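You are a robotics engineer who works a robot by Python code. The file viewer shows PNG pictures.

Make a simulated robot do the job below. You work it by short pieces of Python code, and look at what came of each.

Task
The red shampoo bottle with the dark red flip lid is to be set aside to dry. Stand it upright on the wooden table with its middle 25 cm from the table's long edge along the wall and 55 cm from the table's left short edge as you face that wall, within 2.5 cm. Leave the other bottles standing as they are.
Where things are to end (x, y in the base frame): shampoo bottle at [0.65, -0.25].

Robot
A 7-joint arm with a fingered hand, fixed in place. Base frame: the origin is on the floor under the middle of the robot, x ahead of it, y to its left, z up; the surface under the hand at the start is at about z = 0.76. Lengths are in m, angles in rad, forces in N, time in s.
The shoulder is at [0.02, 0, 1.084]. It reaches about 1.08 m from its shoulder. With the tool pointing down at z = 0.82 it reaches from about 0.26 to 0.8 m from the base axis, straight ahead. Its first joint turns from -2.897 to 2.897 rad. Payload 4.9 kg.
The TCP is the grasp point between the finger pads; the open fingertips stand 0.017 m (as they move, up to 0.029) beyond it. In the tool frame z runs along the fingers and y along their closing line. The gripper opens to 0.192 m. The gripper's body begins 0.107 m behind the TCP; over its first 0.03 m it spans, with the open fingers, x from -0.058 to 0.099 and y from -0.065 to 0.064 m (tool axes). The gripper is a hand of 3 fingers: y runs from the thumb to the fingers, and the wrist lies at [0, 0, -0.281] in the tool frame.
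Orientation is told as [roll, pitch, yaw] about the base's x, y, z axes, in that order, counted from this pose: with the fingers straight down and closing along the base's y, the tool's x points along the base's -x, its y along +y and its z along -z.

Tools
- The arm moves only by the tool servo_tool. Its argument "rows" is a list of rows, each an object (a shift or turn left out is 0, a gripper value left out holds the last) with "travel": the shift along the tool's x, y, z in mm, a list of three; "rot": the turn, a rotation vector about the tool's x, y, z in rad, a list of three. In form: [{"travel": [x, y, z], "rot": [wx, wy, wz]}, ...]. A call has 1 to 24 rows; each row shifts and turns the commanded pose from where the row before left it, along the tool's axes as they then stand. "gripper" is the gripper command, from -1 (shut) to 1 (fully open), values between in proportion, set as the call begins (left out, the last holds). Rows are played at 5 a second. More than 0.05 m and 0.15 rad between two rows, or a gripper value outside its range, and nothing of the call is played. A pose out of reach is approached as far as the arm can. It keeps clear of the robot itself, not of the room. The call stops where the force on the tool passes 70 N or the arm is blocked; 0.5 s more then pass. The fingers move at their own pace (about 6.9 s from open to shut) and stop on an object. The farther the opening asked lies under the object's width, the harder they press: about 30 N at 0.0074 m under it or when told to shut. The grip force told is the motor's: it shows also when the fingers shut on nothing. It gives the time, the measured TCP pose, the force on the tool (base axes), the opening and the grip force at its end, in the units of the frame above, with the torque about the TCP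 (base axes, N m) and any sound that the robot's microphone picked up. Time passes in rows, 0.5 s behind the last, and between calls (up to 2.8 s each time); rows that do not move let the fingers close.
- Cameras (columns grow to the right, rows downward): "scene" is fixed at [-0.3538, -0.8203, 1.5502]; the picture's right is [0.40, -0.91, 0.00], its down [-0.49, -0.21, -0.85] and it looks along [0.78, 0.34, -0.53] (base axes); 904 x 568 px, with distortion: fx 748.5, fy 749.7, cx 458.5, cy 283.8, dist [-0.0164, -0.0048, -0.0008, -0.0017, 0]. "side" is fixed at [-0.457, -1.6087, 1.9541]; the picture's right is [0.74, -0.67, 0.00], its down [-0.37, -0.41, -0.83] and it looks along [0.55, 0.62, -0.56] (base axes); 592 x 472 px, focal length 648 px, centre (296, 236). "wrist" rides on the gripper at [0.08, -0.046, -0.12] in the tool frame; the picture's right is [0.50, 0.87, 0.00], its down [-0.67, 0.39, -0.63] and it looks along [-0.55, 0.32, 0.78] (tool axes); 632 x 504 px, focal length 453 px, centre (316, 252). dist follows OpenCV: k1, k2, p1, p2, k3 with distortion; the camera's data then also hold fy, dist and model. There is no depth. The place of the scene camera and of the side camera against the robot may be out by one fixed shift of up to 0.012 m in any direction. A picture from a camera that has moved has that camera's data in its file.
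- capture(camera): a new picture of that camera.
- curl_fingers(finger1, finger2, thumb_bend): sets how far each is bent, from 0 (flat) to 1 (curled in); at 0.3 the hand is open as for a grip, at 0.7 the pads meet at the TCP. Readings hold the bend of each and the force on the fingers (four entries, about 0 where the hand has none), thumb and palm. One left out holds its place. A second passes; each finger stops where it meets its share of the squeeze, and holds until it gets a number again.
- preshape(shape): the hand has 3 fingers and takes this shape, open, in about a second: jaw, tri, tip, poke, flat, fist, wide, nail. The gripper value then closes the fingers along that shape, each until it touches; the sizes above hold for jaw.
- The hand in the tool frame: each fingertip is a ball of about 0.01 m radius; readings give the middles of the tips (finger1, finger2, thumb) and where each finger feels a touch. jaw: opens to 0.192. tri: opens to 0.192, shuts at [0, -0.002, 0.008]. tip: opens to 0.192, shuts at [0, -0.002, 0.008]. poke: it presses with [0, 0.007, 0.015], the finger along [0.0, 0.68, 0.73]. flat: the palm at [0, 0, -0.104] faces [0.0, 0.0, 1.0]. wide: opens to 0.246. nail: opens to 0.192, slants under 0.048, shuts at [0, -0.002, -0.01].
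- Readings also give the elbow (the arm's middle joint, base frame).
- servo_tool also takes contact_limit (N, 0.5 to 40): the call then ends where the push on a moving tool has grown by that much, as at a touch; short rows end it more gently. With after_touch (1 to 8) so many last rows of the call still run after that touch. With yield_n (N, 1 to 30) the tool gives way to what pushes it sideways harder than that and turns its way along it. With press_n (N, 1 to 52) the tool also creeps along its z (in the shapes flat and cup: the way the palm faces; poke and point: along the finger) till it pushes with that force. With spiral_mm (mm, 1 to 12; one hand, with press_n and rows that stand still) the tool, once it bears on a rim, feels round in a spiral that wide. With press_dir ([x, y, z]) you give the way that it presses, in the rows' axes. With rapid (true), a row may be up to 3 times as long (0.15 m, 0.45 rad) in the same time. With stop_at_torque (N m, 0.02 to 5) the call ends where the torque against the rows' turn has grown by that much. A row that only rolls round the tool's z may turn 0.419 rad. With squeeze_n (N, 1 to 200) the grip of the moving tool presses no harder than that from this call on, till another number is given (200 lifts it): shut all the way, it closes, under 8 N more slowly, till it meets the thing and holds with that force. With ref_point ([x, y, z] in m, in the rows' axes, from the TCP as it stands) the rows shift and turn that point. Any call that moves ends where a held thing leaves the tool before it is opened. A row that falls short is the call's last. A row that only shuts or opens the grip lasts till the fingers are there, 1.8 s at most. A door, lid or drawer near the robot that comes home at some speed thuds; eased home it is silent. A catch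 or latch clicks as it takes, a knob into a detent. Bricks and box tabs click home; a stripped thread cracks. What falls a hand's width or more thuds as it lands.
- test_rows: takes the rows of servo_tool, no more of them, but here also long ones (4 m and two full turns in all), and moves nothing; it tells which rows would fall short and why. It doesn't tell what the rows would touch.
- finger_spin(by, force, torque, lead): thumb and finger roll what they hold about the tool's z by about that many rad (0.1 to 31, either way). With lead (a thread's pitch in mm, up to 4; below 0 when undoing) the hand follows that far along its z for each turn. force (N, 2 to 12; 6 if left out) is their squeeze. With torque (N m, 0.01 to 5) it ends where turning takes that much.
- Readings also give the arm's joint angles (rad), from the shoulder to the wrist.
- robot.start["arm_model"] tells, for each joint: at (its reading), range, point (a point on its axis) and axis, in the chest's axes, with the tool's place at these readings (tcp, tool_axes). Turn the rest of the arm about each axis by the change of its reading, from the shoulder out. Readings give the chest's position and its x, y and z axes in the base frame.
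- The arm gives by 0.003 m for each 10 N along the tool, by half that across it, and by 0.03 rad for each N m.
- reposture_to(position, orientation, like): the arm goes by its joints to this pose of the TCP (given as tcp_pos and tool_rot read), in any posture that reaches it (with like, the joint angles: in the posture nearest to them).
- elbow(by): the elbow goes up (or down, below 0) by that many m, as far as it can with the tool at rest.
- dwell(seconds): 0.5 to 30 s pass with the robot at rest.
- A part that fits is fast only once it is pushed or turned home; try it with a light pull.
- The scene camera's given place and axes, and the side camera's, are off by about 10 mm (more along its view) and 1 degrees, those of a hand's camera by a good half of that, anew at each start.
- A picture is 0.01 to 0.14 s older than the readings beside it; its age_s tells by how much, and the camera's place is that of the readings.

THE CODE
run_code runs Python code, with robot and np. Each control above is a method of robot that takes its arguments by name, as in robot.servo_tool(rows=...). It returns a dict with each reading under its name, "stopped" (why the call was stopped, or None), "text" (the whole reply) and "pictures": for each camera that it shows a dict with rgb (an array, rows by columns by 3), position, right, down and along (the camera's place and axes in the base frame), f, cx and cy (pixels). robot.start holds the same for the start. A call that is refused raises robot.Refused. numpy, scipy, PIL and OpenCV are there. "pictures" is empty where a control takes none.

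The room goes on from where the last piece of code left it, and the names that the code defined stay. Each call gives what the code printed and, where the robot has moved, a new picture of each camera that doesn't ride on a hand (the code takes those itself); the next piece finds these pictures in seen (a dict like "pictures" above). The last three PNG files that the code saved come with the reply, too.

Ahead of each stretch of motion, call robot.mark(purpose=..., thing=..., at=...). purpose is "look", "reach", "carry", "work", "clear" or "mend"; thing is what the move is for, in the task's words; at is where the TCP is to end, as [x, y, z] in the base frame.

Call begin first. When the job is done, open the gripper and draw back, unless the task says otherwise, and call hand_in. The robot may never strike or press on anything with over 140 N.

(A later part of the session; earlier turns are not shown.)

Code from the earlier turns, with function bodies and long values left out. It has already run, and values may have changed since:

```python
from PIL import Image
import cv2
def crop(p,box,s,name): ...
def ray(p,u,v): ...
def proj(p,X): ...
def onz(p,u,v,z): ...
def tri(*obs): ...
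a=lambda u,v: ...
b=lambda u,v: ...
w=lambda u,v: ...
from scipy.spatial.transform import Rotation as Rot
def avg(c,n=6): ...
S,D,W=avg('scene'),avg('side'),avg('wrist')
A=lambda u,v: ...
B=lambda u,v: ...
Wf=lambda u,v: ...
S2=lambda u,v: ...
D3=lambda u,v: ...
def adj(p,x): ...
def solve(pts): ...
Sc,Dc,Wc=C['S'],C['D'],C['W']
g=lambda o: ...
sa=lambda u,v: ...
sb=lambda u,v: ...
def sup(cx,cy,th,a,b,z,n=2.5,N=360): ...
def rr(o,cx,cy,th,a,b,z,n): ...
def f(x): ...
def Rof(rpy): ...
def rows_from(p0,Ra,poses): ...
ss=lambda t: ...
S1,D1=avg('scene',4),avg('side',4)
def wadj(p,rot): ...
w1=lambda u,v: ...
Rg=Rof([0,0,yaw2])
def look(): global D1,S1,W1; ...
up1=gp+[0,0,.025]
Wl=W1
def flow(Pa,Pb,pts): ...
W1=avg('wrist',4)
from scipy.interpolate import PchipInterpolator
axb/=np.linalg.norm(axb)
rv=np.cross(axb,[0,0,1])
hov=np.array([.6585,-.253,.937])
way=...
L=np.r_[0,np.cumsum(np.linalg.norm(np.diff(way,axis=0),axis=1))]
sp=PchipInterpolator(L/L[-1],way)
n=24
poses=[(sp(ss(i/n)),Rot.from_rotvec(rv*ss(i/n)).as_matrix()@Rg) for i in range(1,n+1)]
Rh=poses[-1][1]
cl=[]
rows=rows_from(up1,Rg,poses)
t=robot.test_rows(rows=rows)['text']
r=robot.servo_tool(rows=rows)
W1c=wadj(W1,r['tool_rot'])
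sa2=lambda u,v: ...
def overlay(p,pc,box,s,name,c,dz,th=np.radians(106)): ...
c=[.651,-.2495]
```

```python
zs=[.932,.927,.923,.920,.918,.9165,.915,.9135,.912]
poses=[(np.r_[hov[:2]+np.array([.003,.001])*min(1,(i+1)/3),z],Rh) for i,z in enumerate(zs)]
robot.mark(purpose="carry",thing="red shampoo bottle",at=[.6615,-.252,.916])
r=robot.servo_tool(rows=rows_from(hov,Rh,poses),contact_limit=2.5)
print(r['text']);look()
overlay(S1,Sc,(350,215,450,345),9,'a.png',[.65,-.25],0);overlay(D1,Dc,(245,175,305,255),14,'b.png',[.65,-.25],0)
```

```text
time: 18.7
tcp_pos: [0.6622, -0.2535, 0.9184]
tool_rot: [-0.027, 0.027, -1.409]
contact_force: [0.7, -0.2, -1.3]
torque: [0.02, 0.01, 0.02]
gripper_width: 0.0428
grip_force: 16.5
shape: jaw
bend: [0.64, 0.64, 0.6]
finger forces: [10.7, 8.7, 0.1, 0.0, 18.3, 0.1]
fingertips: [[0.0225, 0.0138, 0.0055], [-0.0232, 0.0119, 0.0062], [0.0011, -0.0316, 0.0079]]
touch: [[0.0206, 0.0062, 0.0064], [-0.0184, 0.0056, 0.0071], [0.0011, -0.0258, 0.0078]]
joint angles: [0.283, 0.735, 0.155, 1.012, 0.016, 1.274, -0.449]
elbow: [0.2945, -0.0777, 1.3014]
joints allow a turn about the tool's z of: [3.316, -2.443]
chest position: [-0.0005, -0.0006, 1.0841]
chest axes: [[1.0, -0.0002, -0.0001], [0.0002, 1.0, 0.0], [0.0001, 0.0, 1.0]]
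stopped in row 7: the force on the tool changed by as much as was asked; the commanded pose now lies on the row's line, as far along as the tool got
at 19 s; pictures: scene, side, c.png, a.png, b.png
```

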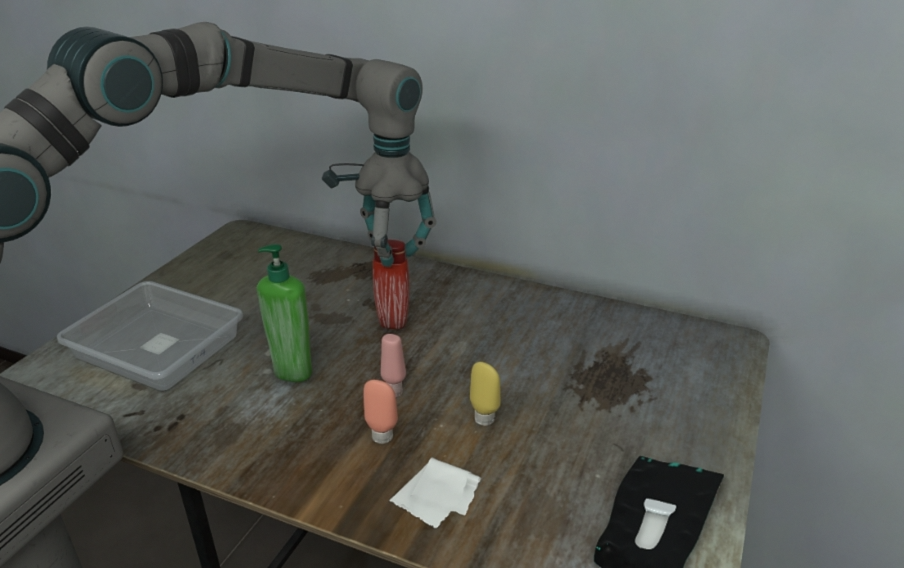

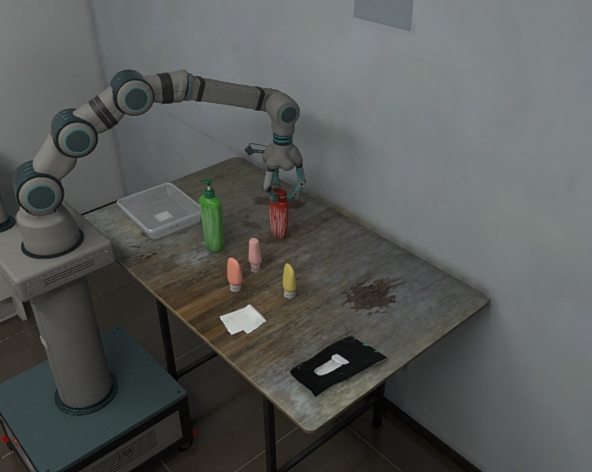

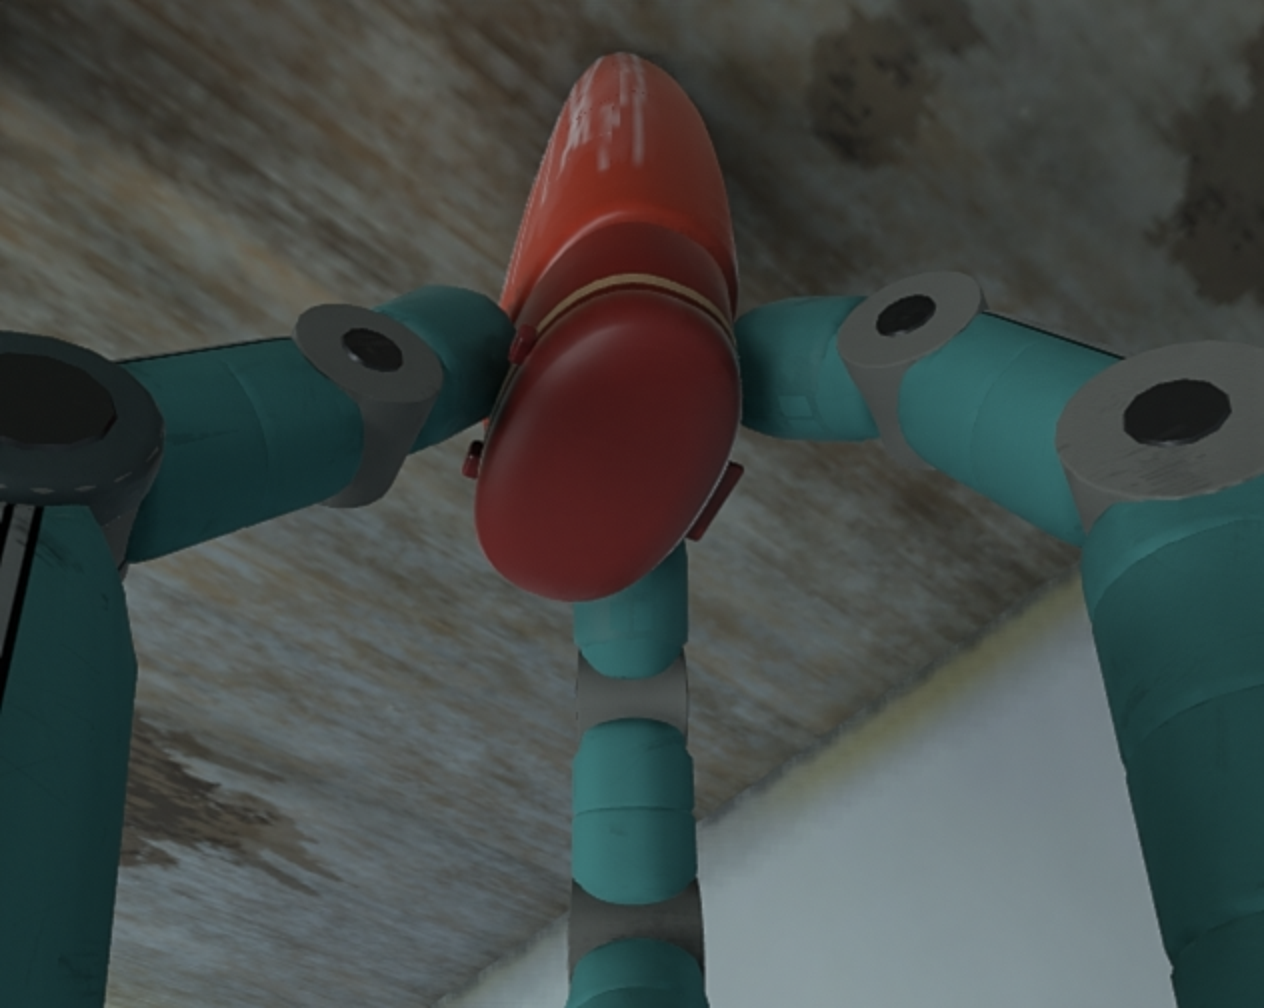

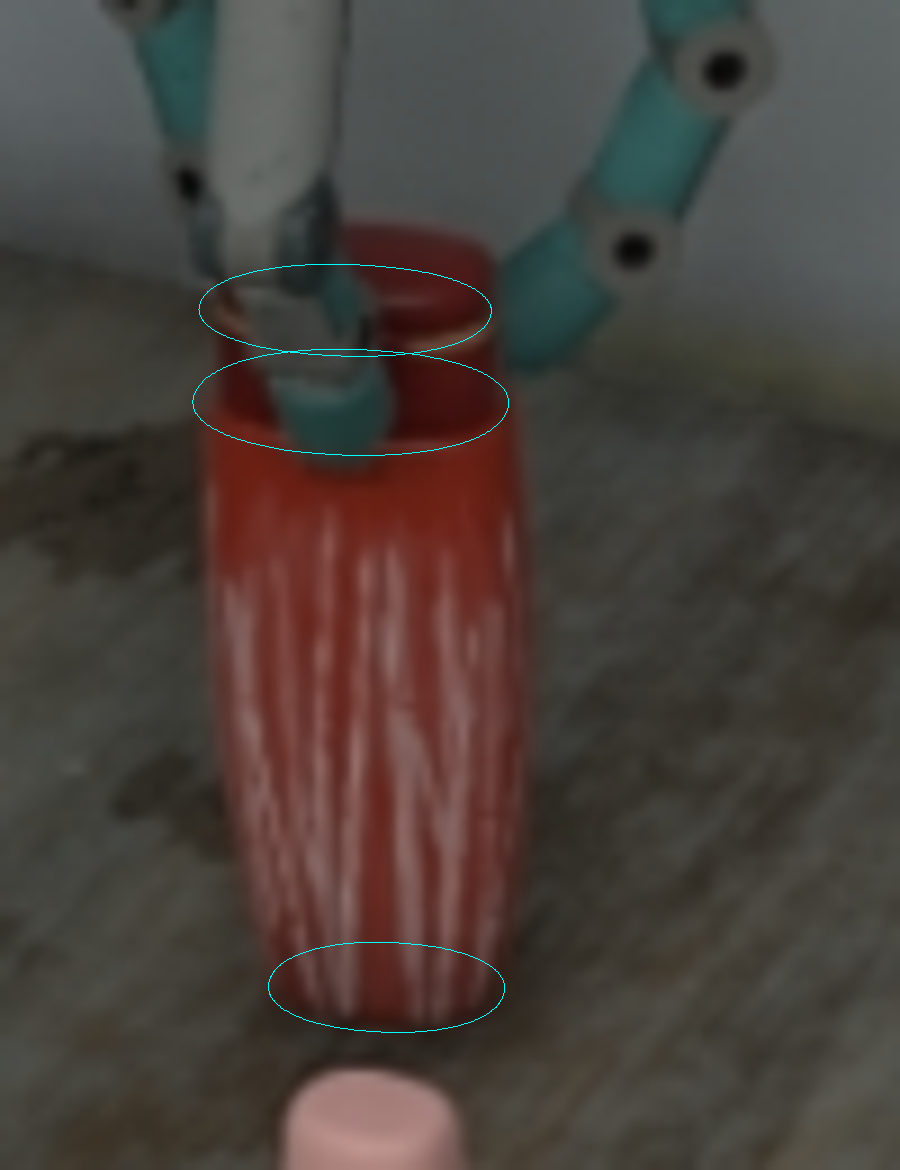

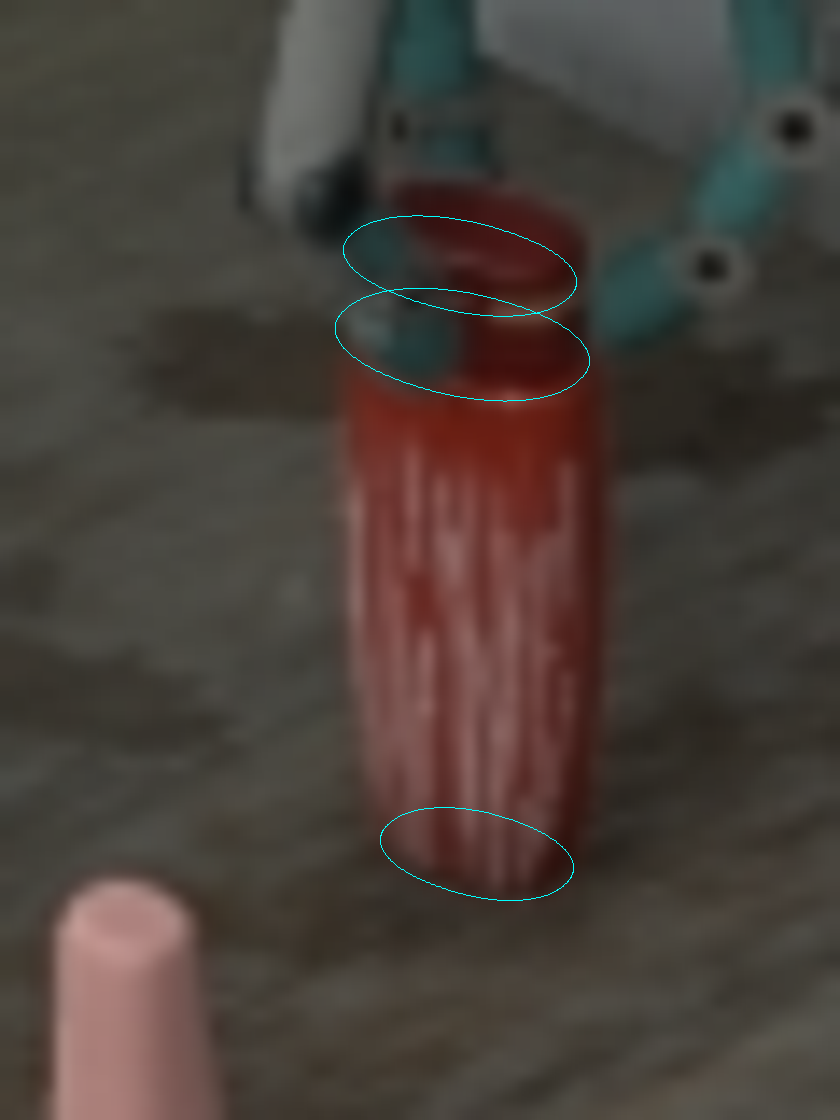

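```python
dn=[float(v) for v in Rh.T@[0,0,-1.3]]
r=robot.servo_tool(rows=[{"travel":dn},{"travel":[0,0,0]},{"travel":[0,0,0]}]);print(r['text'])
if r['contact_force'][2]>-.4:
    here=np.array(r['tcp_pos'])
    robot.mark(purpose="clear",thing="red shampoo bottle",at=[float(here[0]),float(here[1]),1.04])
    r=robot.servo_tool(rows=[{"travel":[0,0,0]}]*2,gripper=2*.085/.192-1);print(r['text'])
look()
overlay(S1,Sc,(350,215,450,345),9,'a.png',[.65,-.25],0);overlay(D1,Dc,(245,175,305,255),14,'b.png',[.65,-.25],0)
```

```text
time: 19.4
tcp_pos: [0.6616, -0.252, 0.9181]
tool_rot: [-0.027, 0.026, -1.409]
contact_force: [-0.1, 0.2, 1.3]
mean force: [-0.43, -0.03, 1.33]
torque: [-0.01, 0.0, -0.03]
gripper_width: 0.0428
grip_force: 15.9
shape: jaw
bend: [0.64, 0.64, 0.6]
finger forces: [10.8, 9.1, 0.0, 0.0, 18.9, 0.0]
fingertips: [[0.0225, 0.0138, 0.0055], [-0.0217, 0.0117, 0.005], [0.0011, -0.0316, 0.0079]]
touch: [[0.0203, 0.0058, 0.007], [-0.0175, 0.0062, 0.0072], [0.0003, -0.0262, 0.0076]]
joint angles: [0.281, 0.733, 0.157, 1.016, 0.016, 1.271, -0.447]
elbow: [0.2946, -0.0759, 1.302]
joints allow a turn about the tool's z of: [3.316, -2.443]
chest position: [-0.0005, -0.0006, 1.0841]
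chest axes: [[1.0, -0.0002, -0.0001], [0.0002, 1.0, 0.0], [0.0001, 0.0, 1.0]]
time: 20.8
tcp_pos: [0.6612, -0.2519, 0.9189]
tool_rot: [-0.027, 0.027, -1.409]
contact_force: [0.6, 0.0, 0.5]
mean force: [-0.3, 0.18, 0.69]
torque: [0.01, 0.05, -0.02]
gripper_width: 0.0853
grip_force: 0.1
shape: jaw
bend: [0.52, 0.52, 0.52]
finger forces: [0.0, 0.1, 0.0, 0.0, 0.1, 0.1]
fingertips: [[0.0452, 0.0259, 0.008], [-0.0446, 0.0265, 0.0069], [0.0004, -0.0514, 0.0078]]
joint angles: [0.281, 0.733, 0.157, 1.016, 0.016, 1.271, -0.449]
elbow: [0.2961, -0.0774, 1.3004]
joints allow a turn about the tool's z of: [3.316, -2.443]
chest position: [-0.0005, -0.0006, 1.0841]
chest axes: [[1.0, -0.0002, -0.0001], [0.0002, 1.0, 0.0], [0.0001, 0.0, 1.0]]
at 21 s; pictures: scene, side, c.png, a.png, b.png
```

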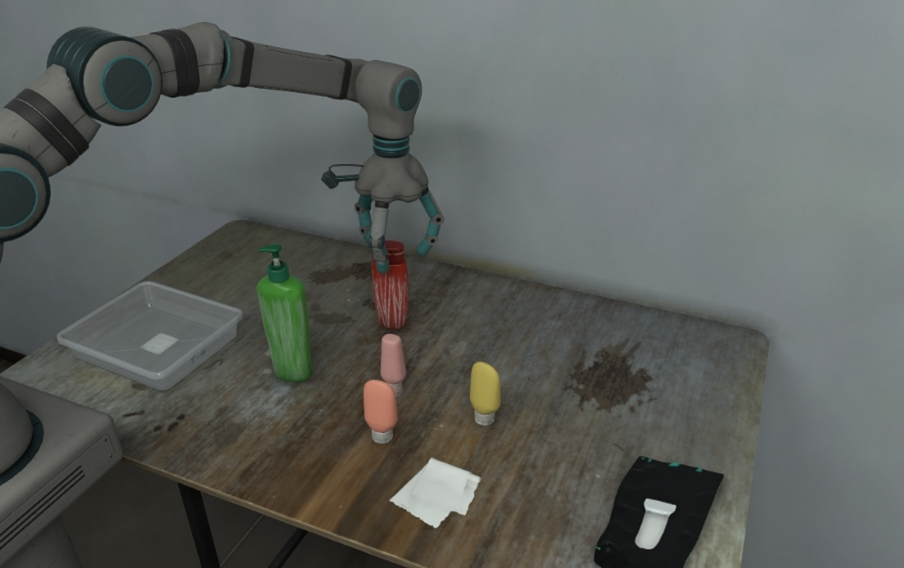

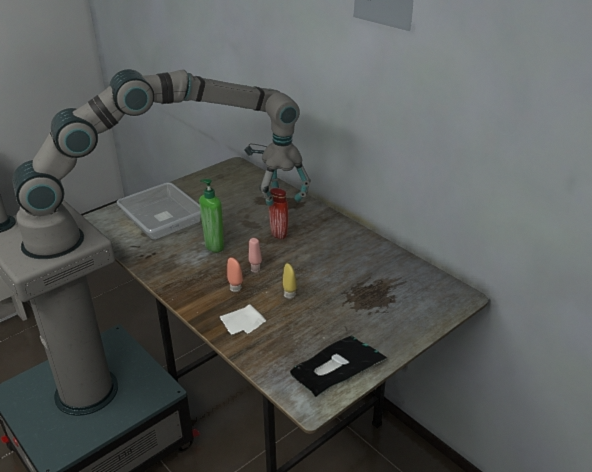

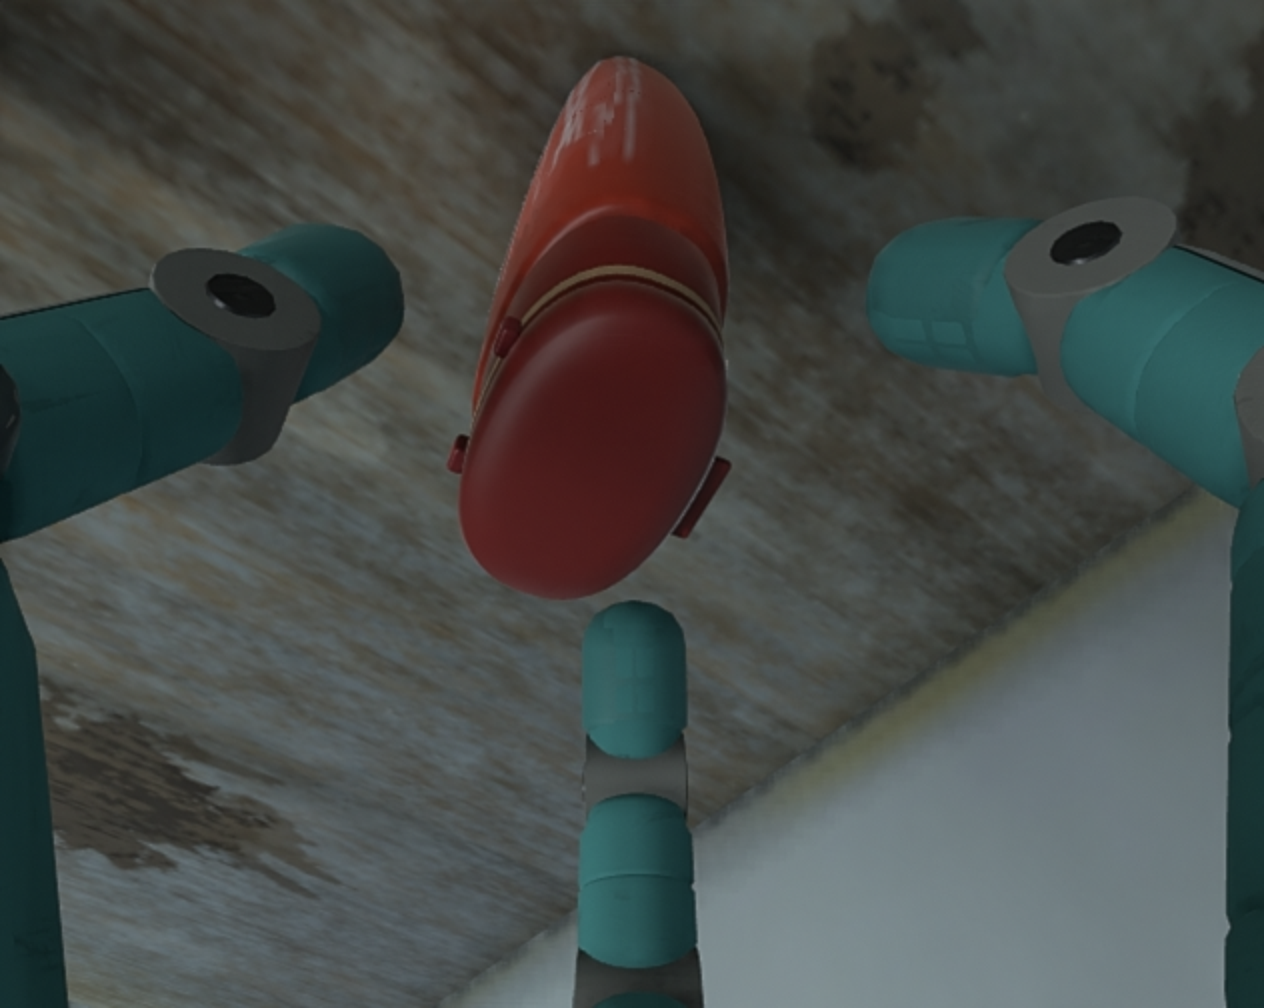

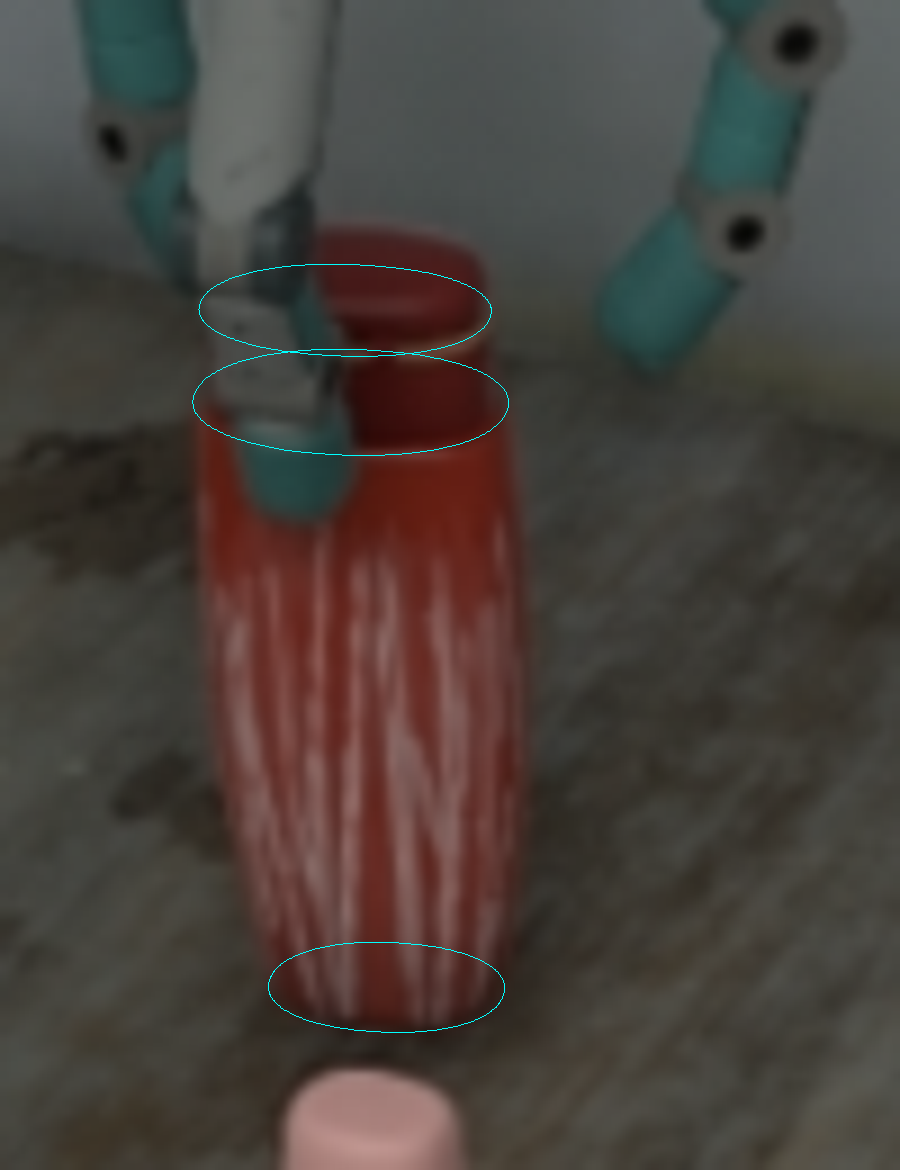

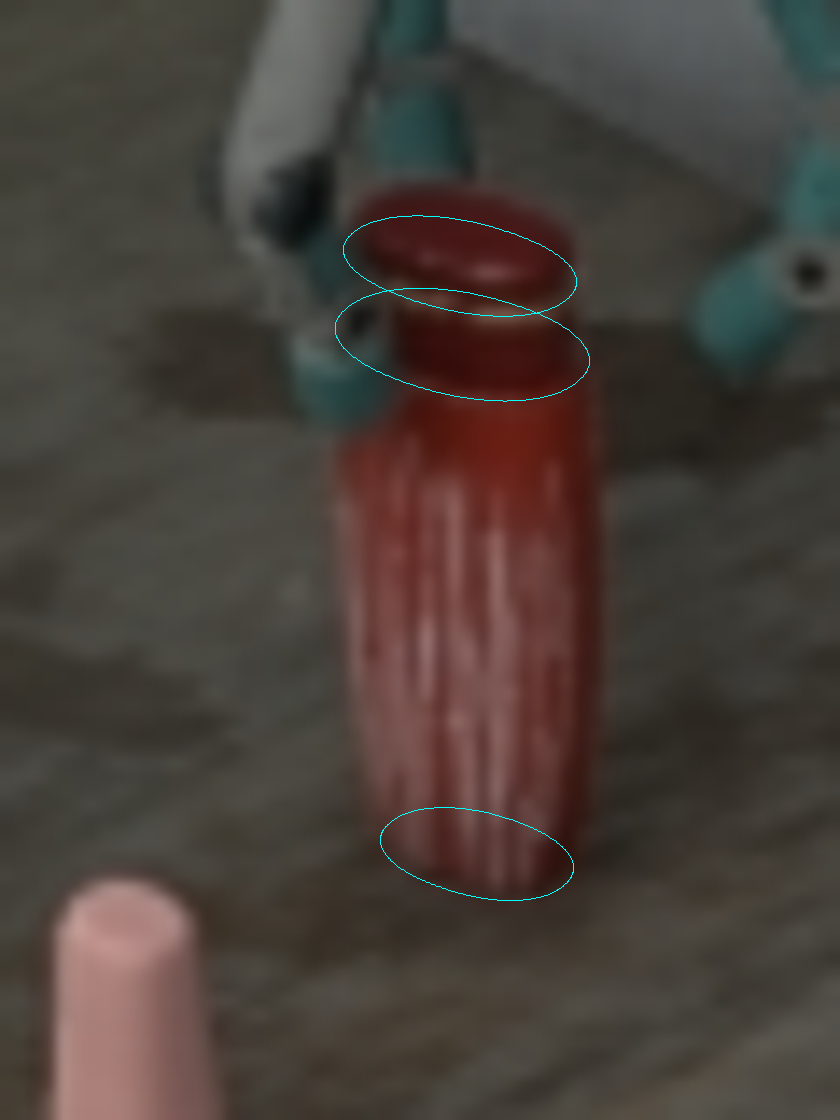

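```python
here=np.array(r['tcp_pos']);end=np.array([here[0]-.008,here[1],1.06]);n=14
robot.mark(purpose="clear",thing="red shampoo bottle",at=[float(v) for v in end])
r=robot.servo_tool(rows=rows_from(here,Rh,[(here+(end-here)*ss(i/n),Rh) for i in range(1,n+1)]),gripper=1)
print(r['text']);look()
W1c=wadj(W1,r['tool_rot'])
overlay(S1,Sc,(350,215,450,345),9,'a.png',[.65,-.25],0)
overlay(W1,W1c,(0,0,632,504),2,'c.png',[.65,-.25],0)
Image.fromarray(np.vstack([S['rgb'][210:568,30:780],S1['rgb'][210:568,30:780]])).resize((1500,1432),Image.BICUBIC).save('b.png')
print('shift of others, px',flow(S,S1,[(550,500),(580,755),(782,675),(765,872),(970,835),(960,730)]))
```

```text
time: 23.9
tcp_pos: [0.6548, -0.252, 1.0576]
tool_rot: [-0.027, 0.027, -1.409]
contact_force: [0.3, -0.3, 0.4]
torque: [0.02, -0.03, -0.01]
gripper_width: 0.1917
grip_force: 0.1
shape: jaw
bend: [0.3, 0.3, 0.3]
finger forces: [0.0, 0.0, 0.0, 0.1, 0.0, 0.1]
fingertips: [[0.0921, 0.053, 0.0084], [-0.092, 0.0525, 0.0072], [-0.0006, -0.1059, 0.0081]]
joint angles: [0.284, 0.693, 0.047, 0.899, 0.016, 1.538, -0.447]
elbow: [0.2762, -0.0758, 1.3295]
joints allow a turn about the tool's z of: [3.316, -2.443]
chest position: [-0.0005, -0.0006, 1.0841]
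chest axes: [[1.0, -0.0002, -0.0001], [0.0002, 1.0, 0.0], [0.0001, 0.0, 1.0]]
shift of others, px [[-0.04 -0.  ]
 [ 0.02  0.09]
 [-0.58  0.11]
 [ 0.02 -0.  ]
 [ 0.01  0.  ]
 [-0.06 -0.02]]
at 24 s; pictures: scene, side, a.png, c.png, b.png
```

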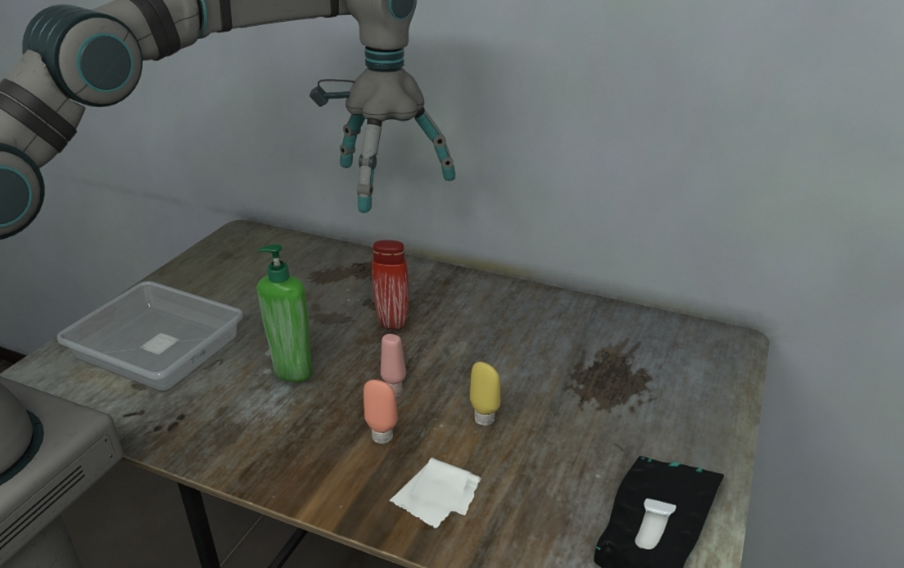

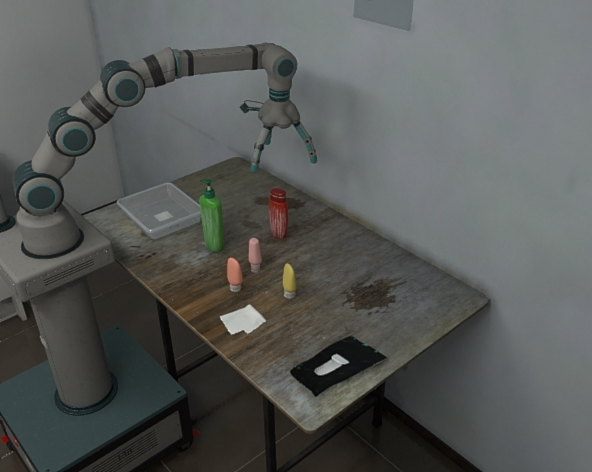

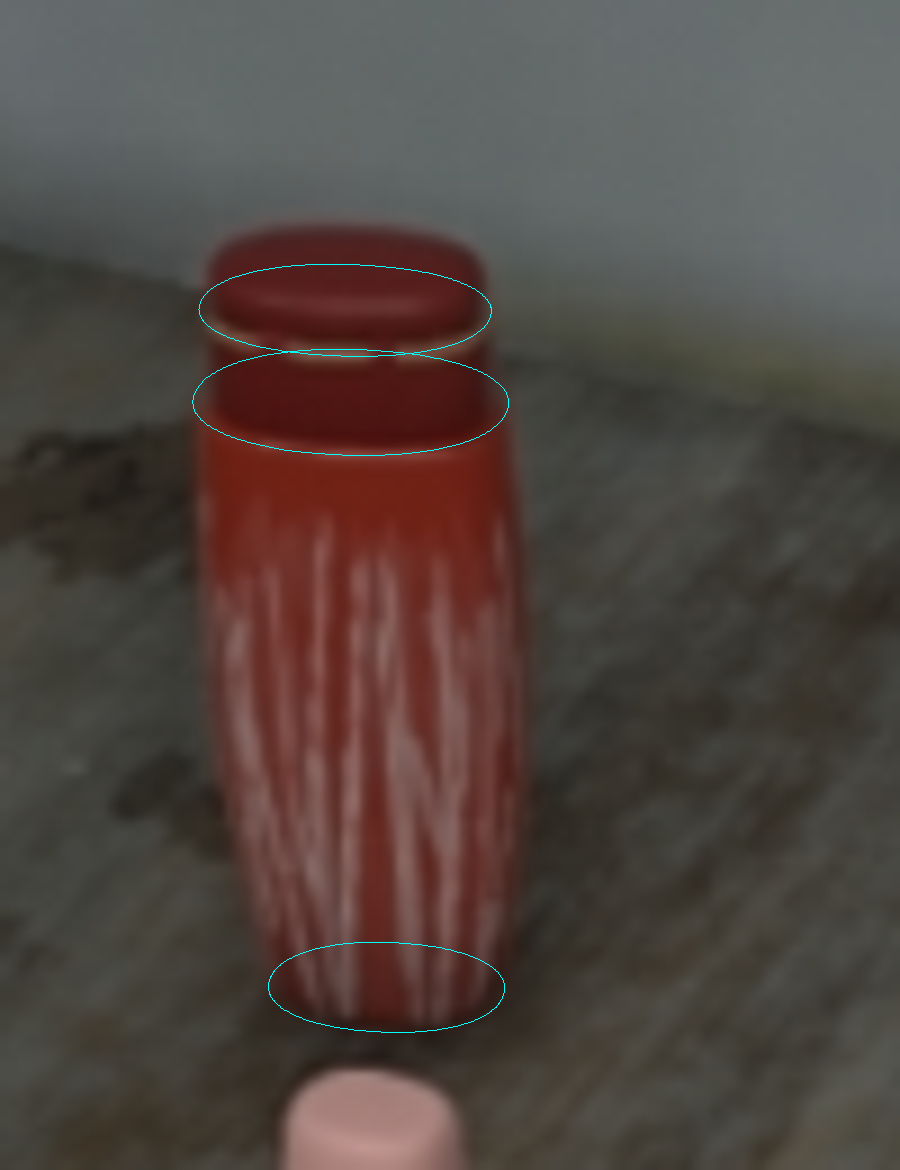

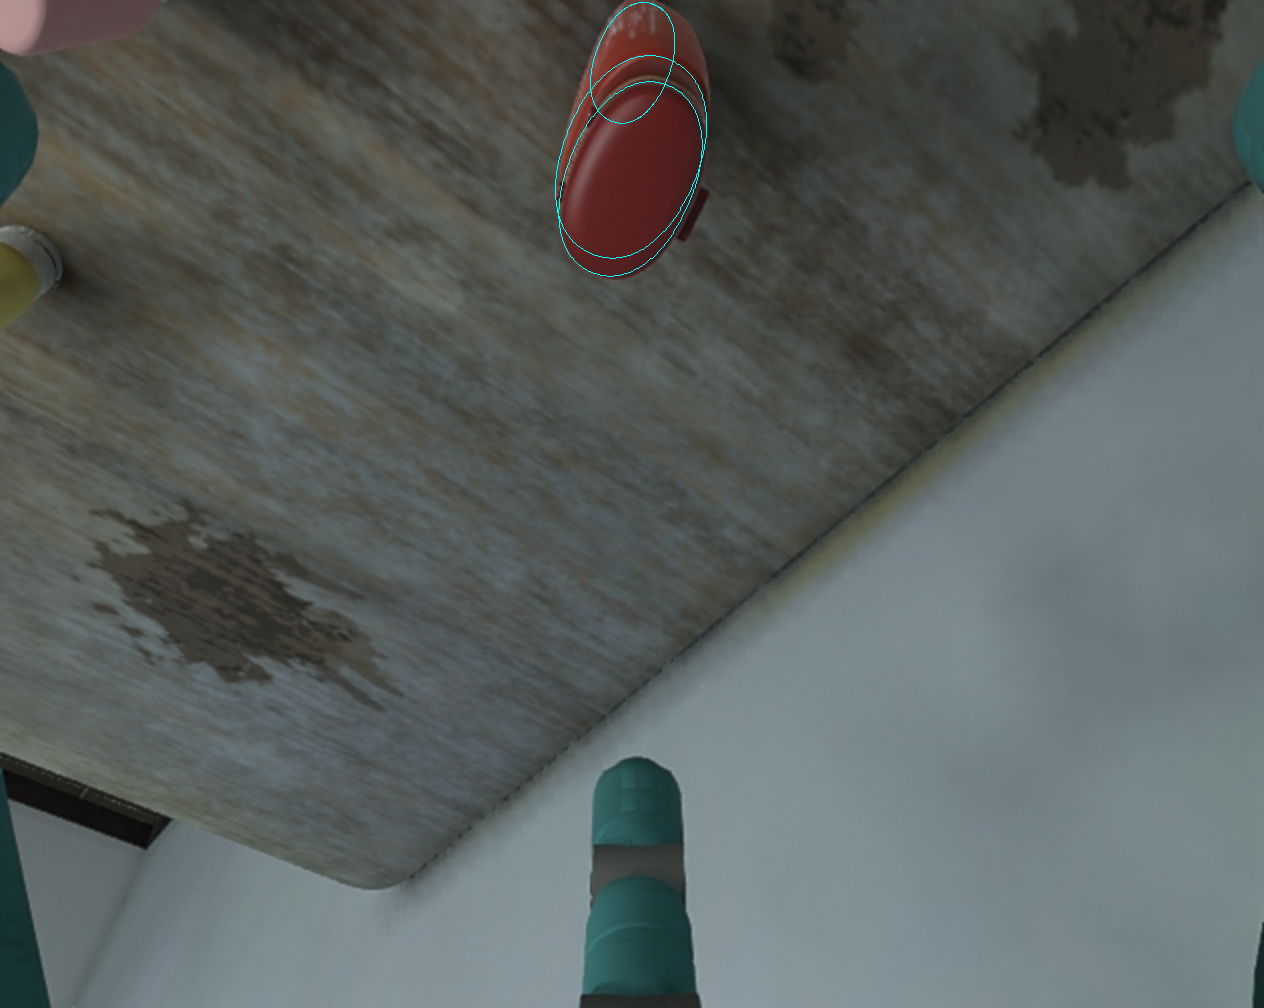

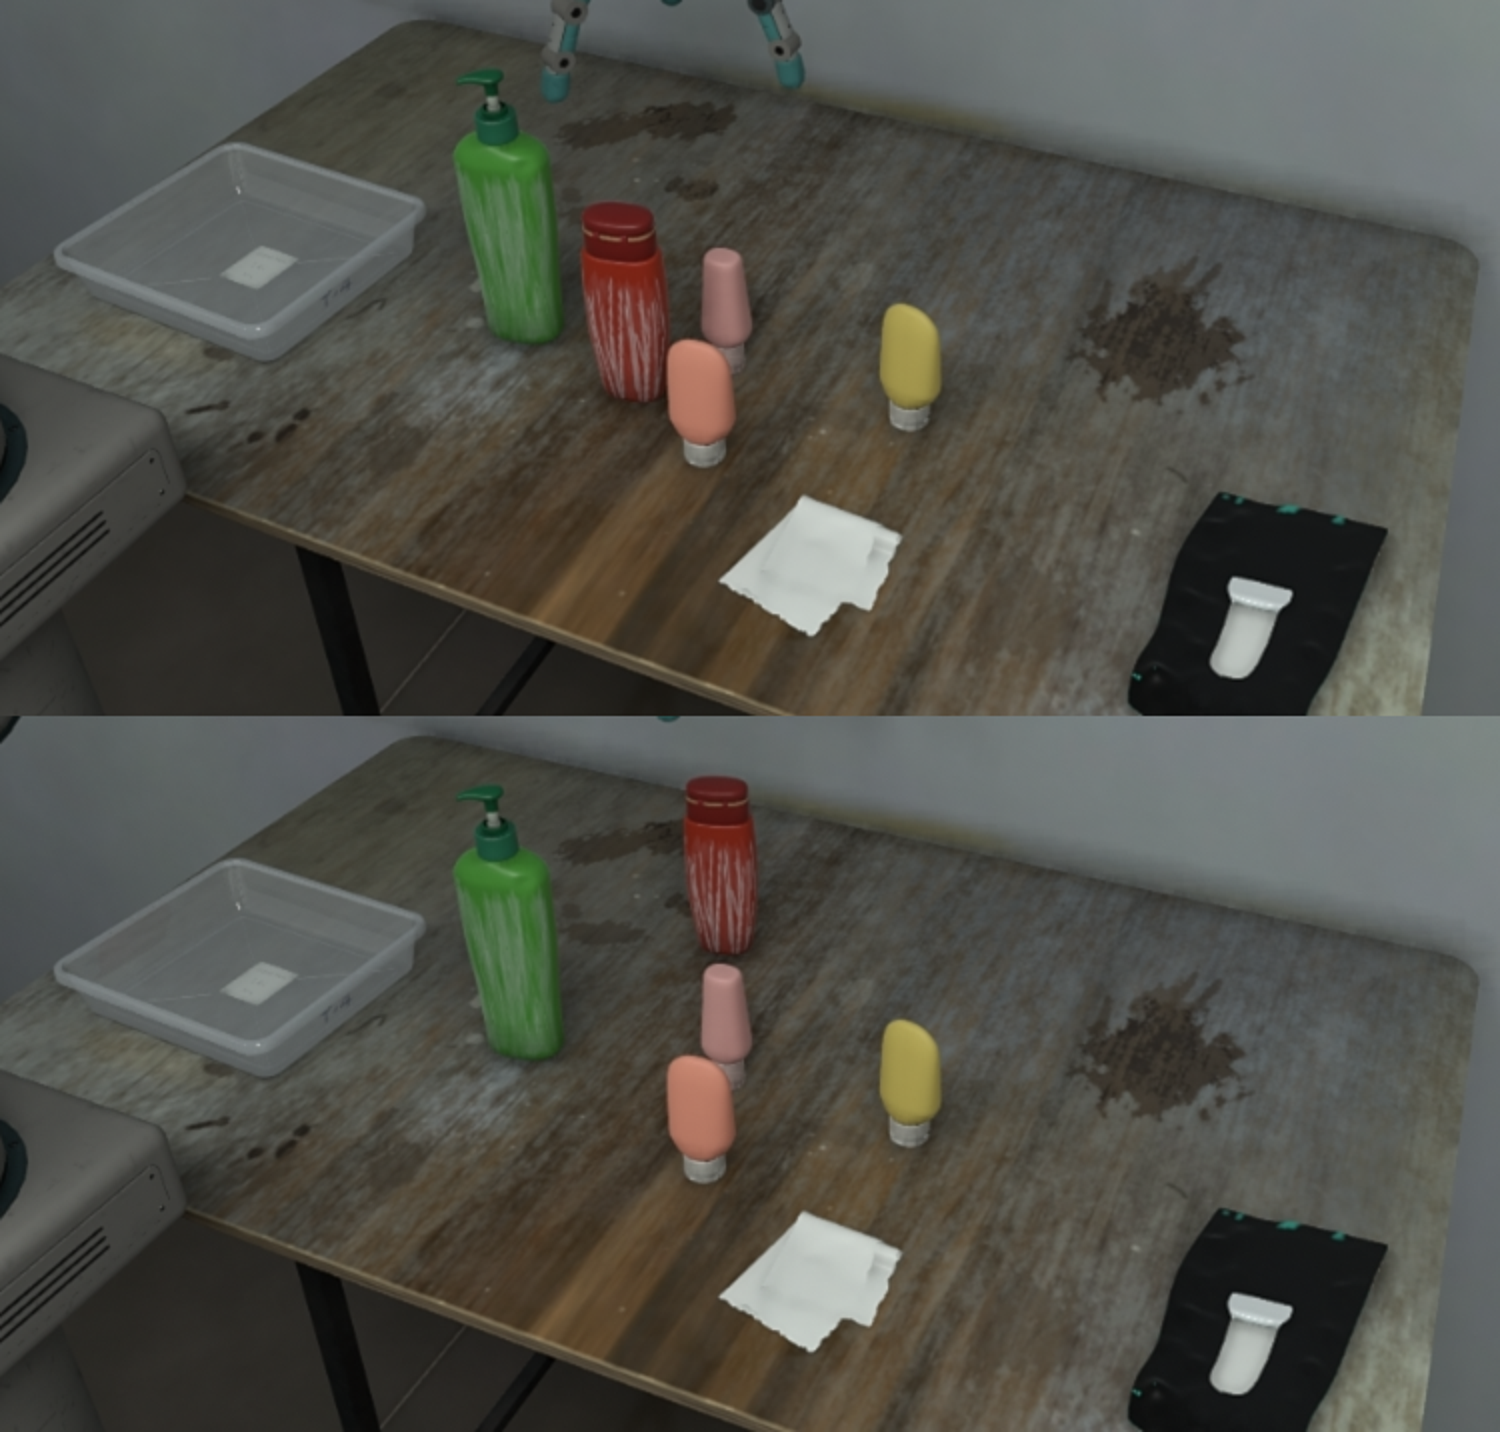

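Request:
hand_in()

```text
Handed in.
```

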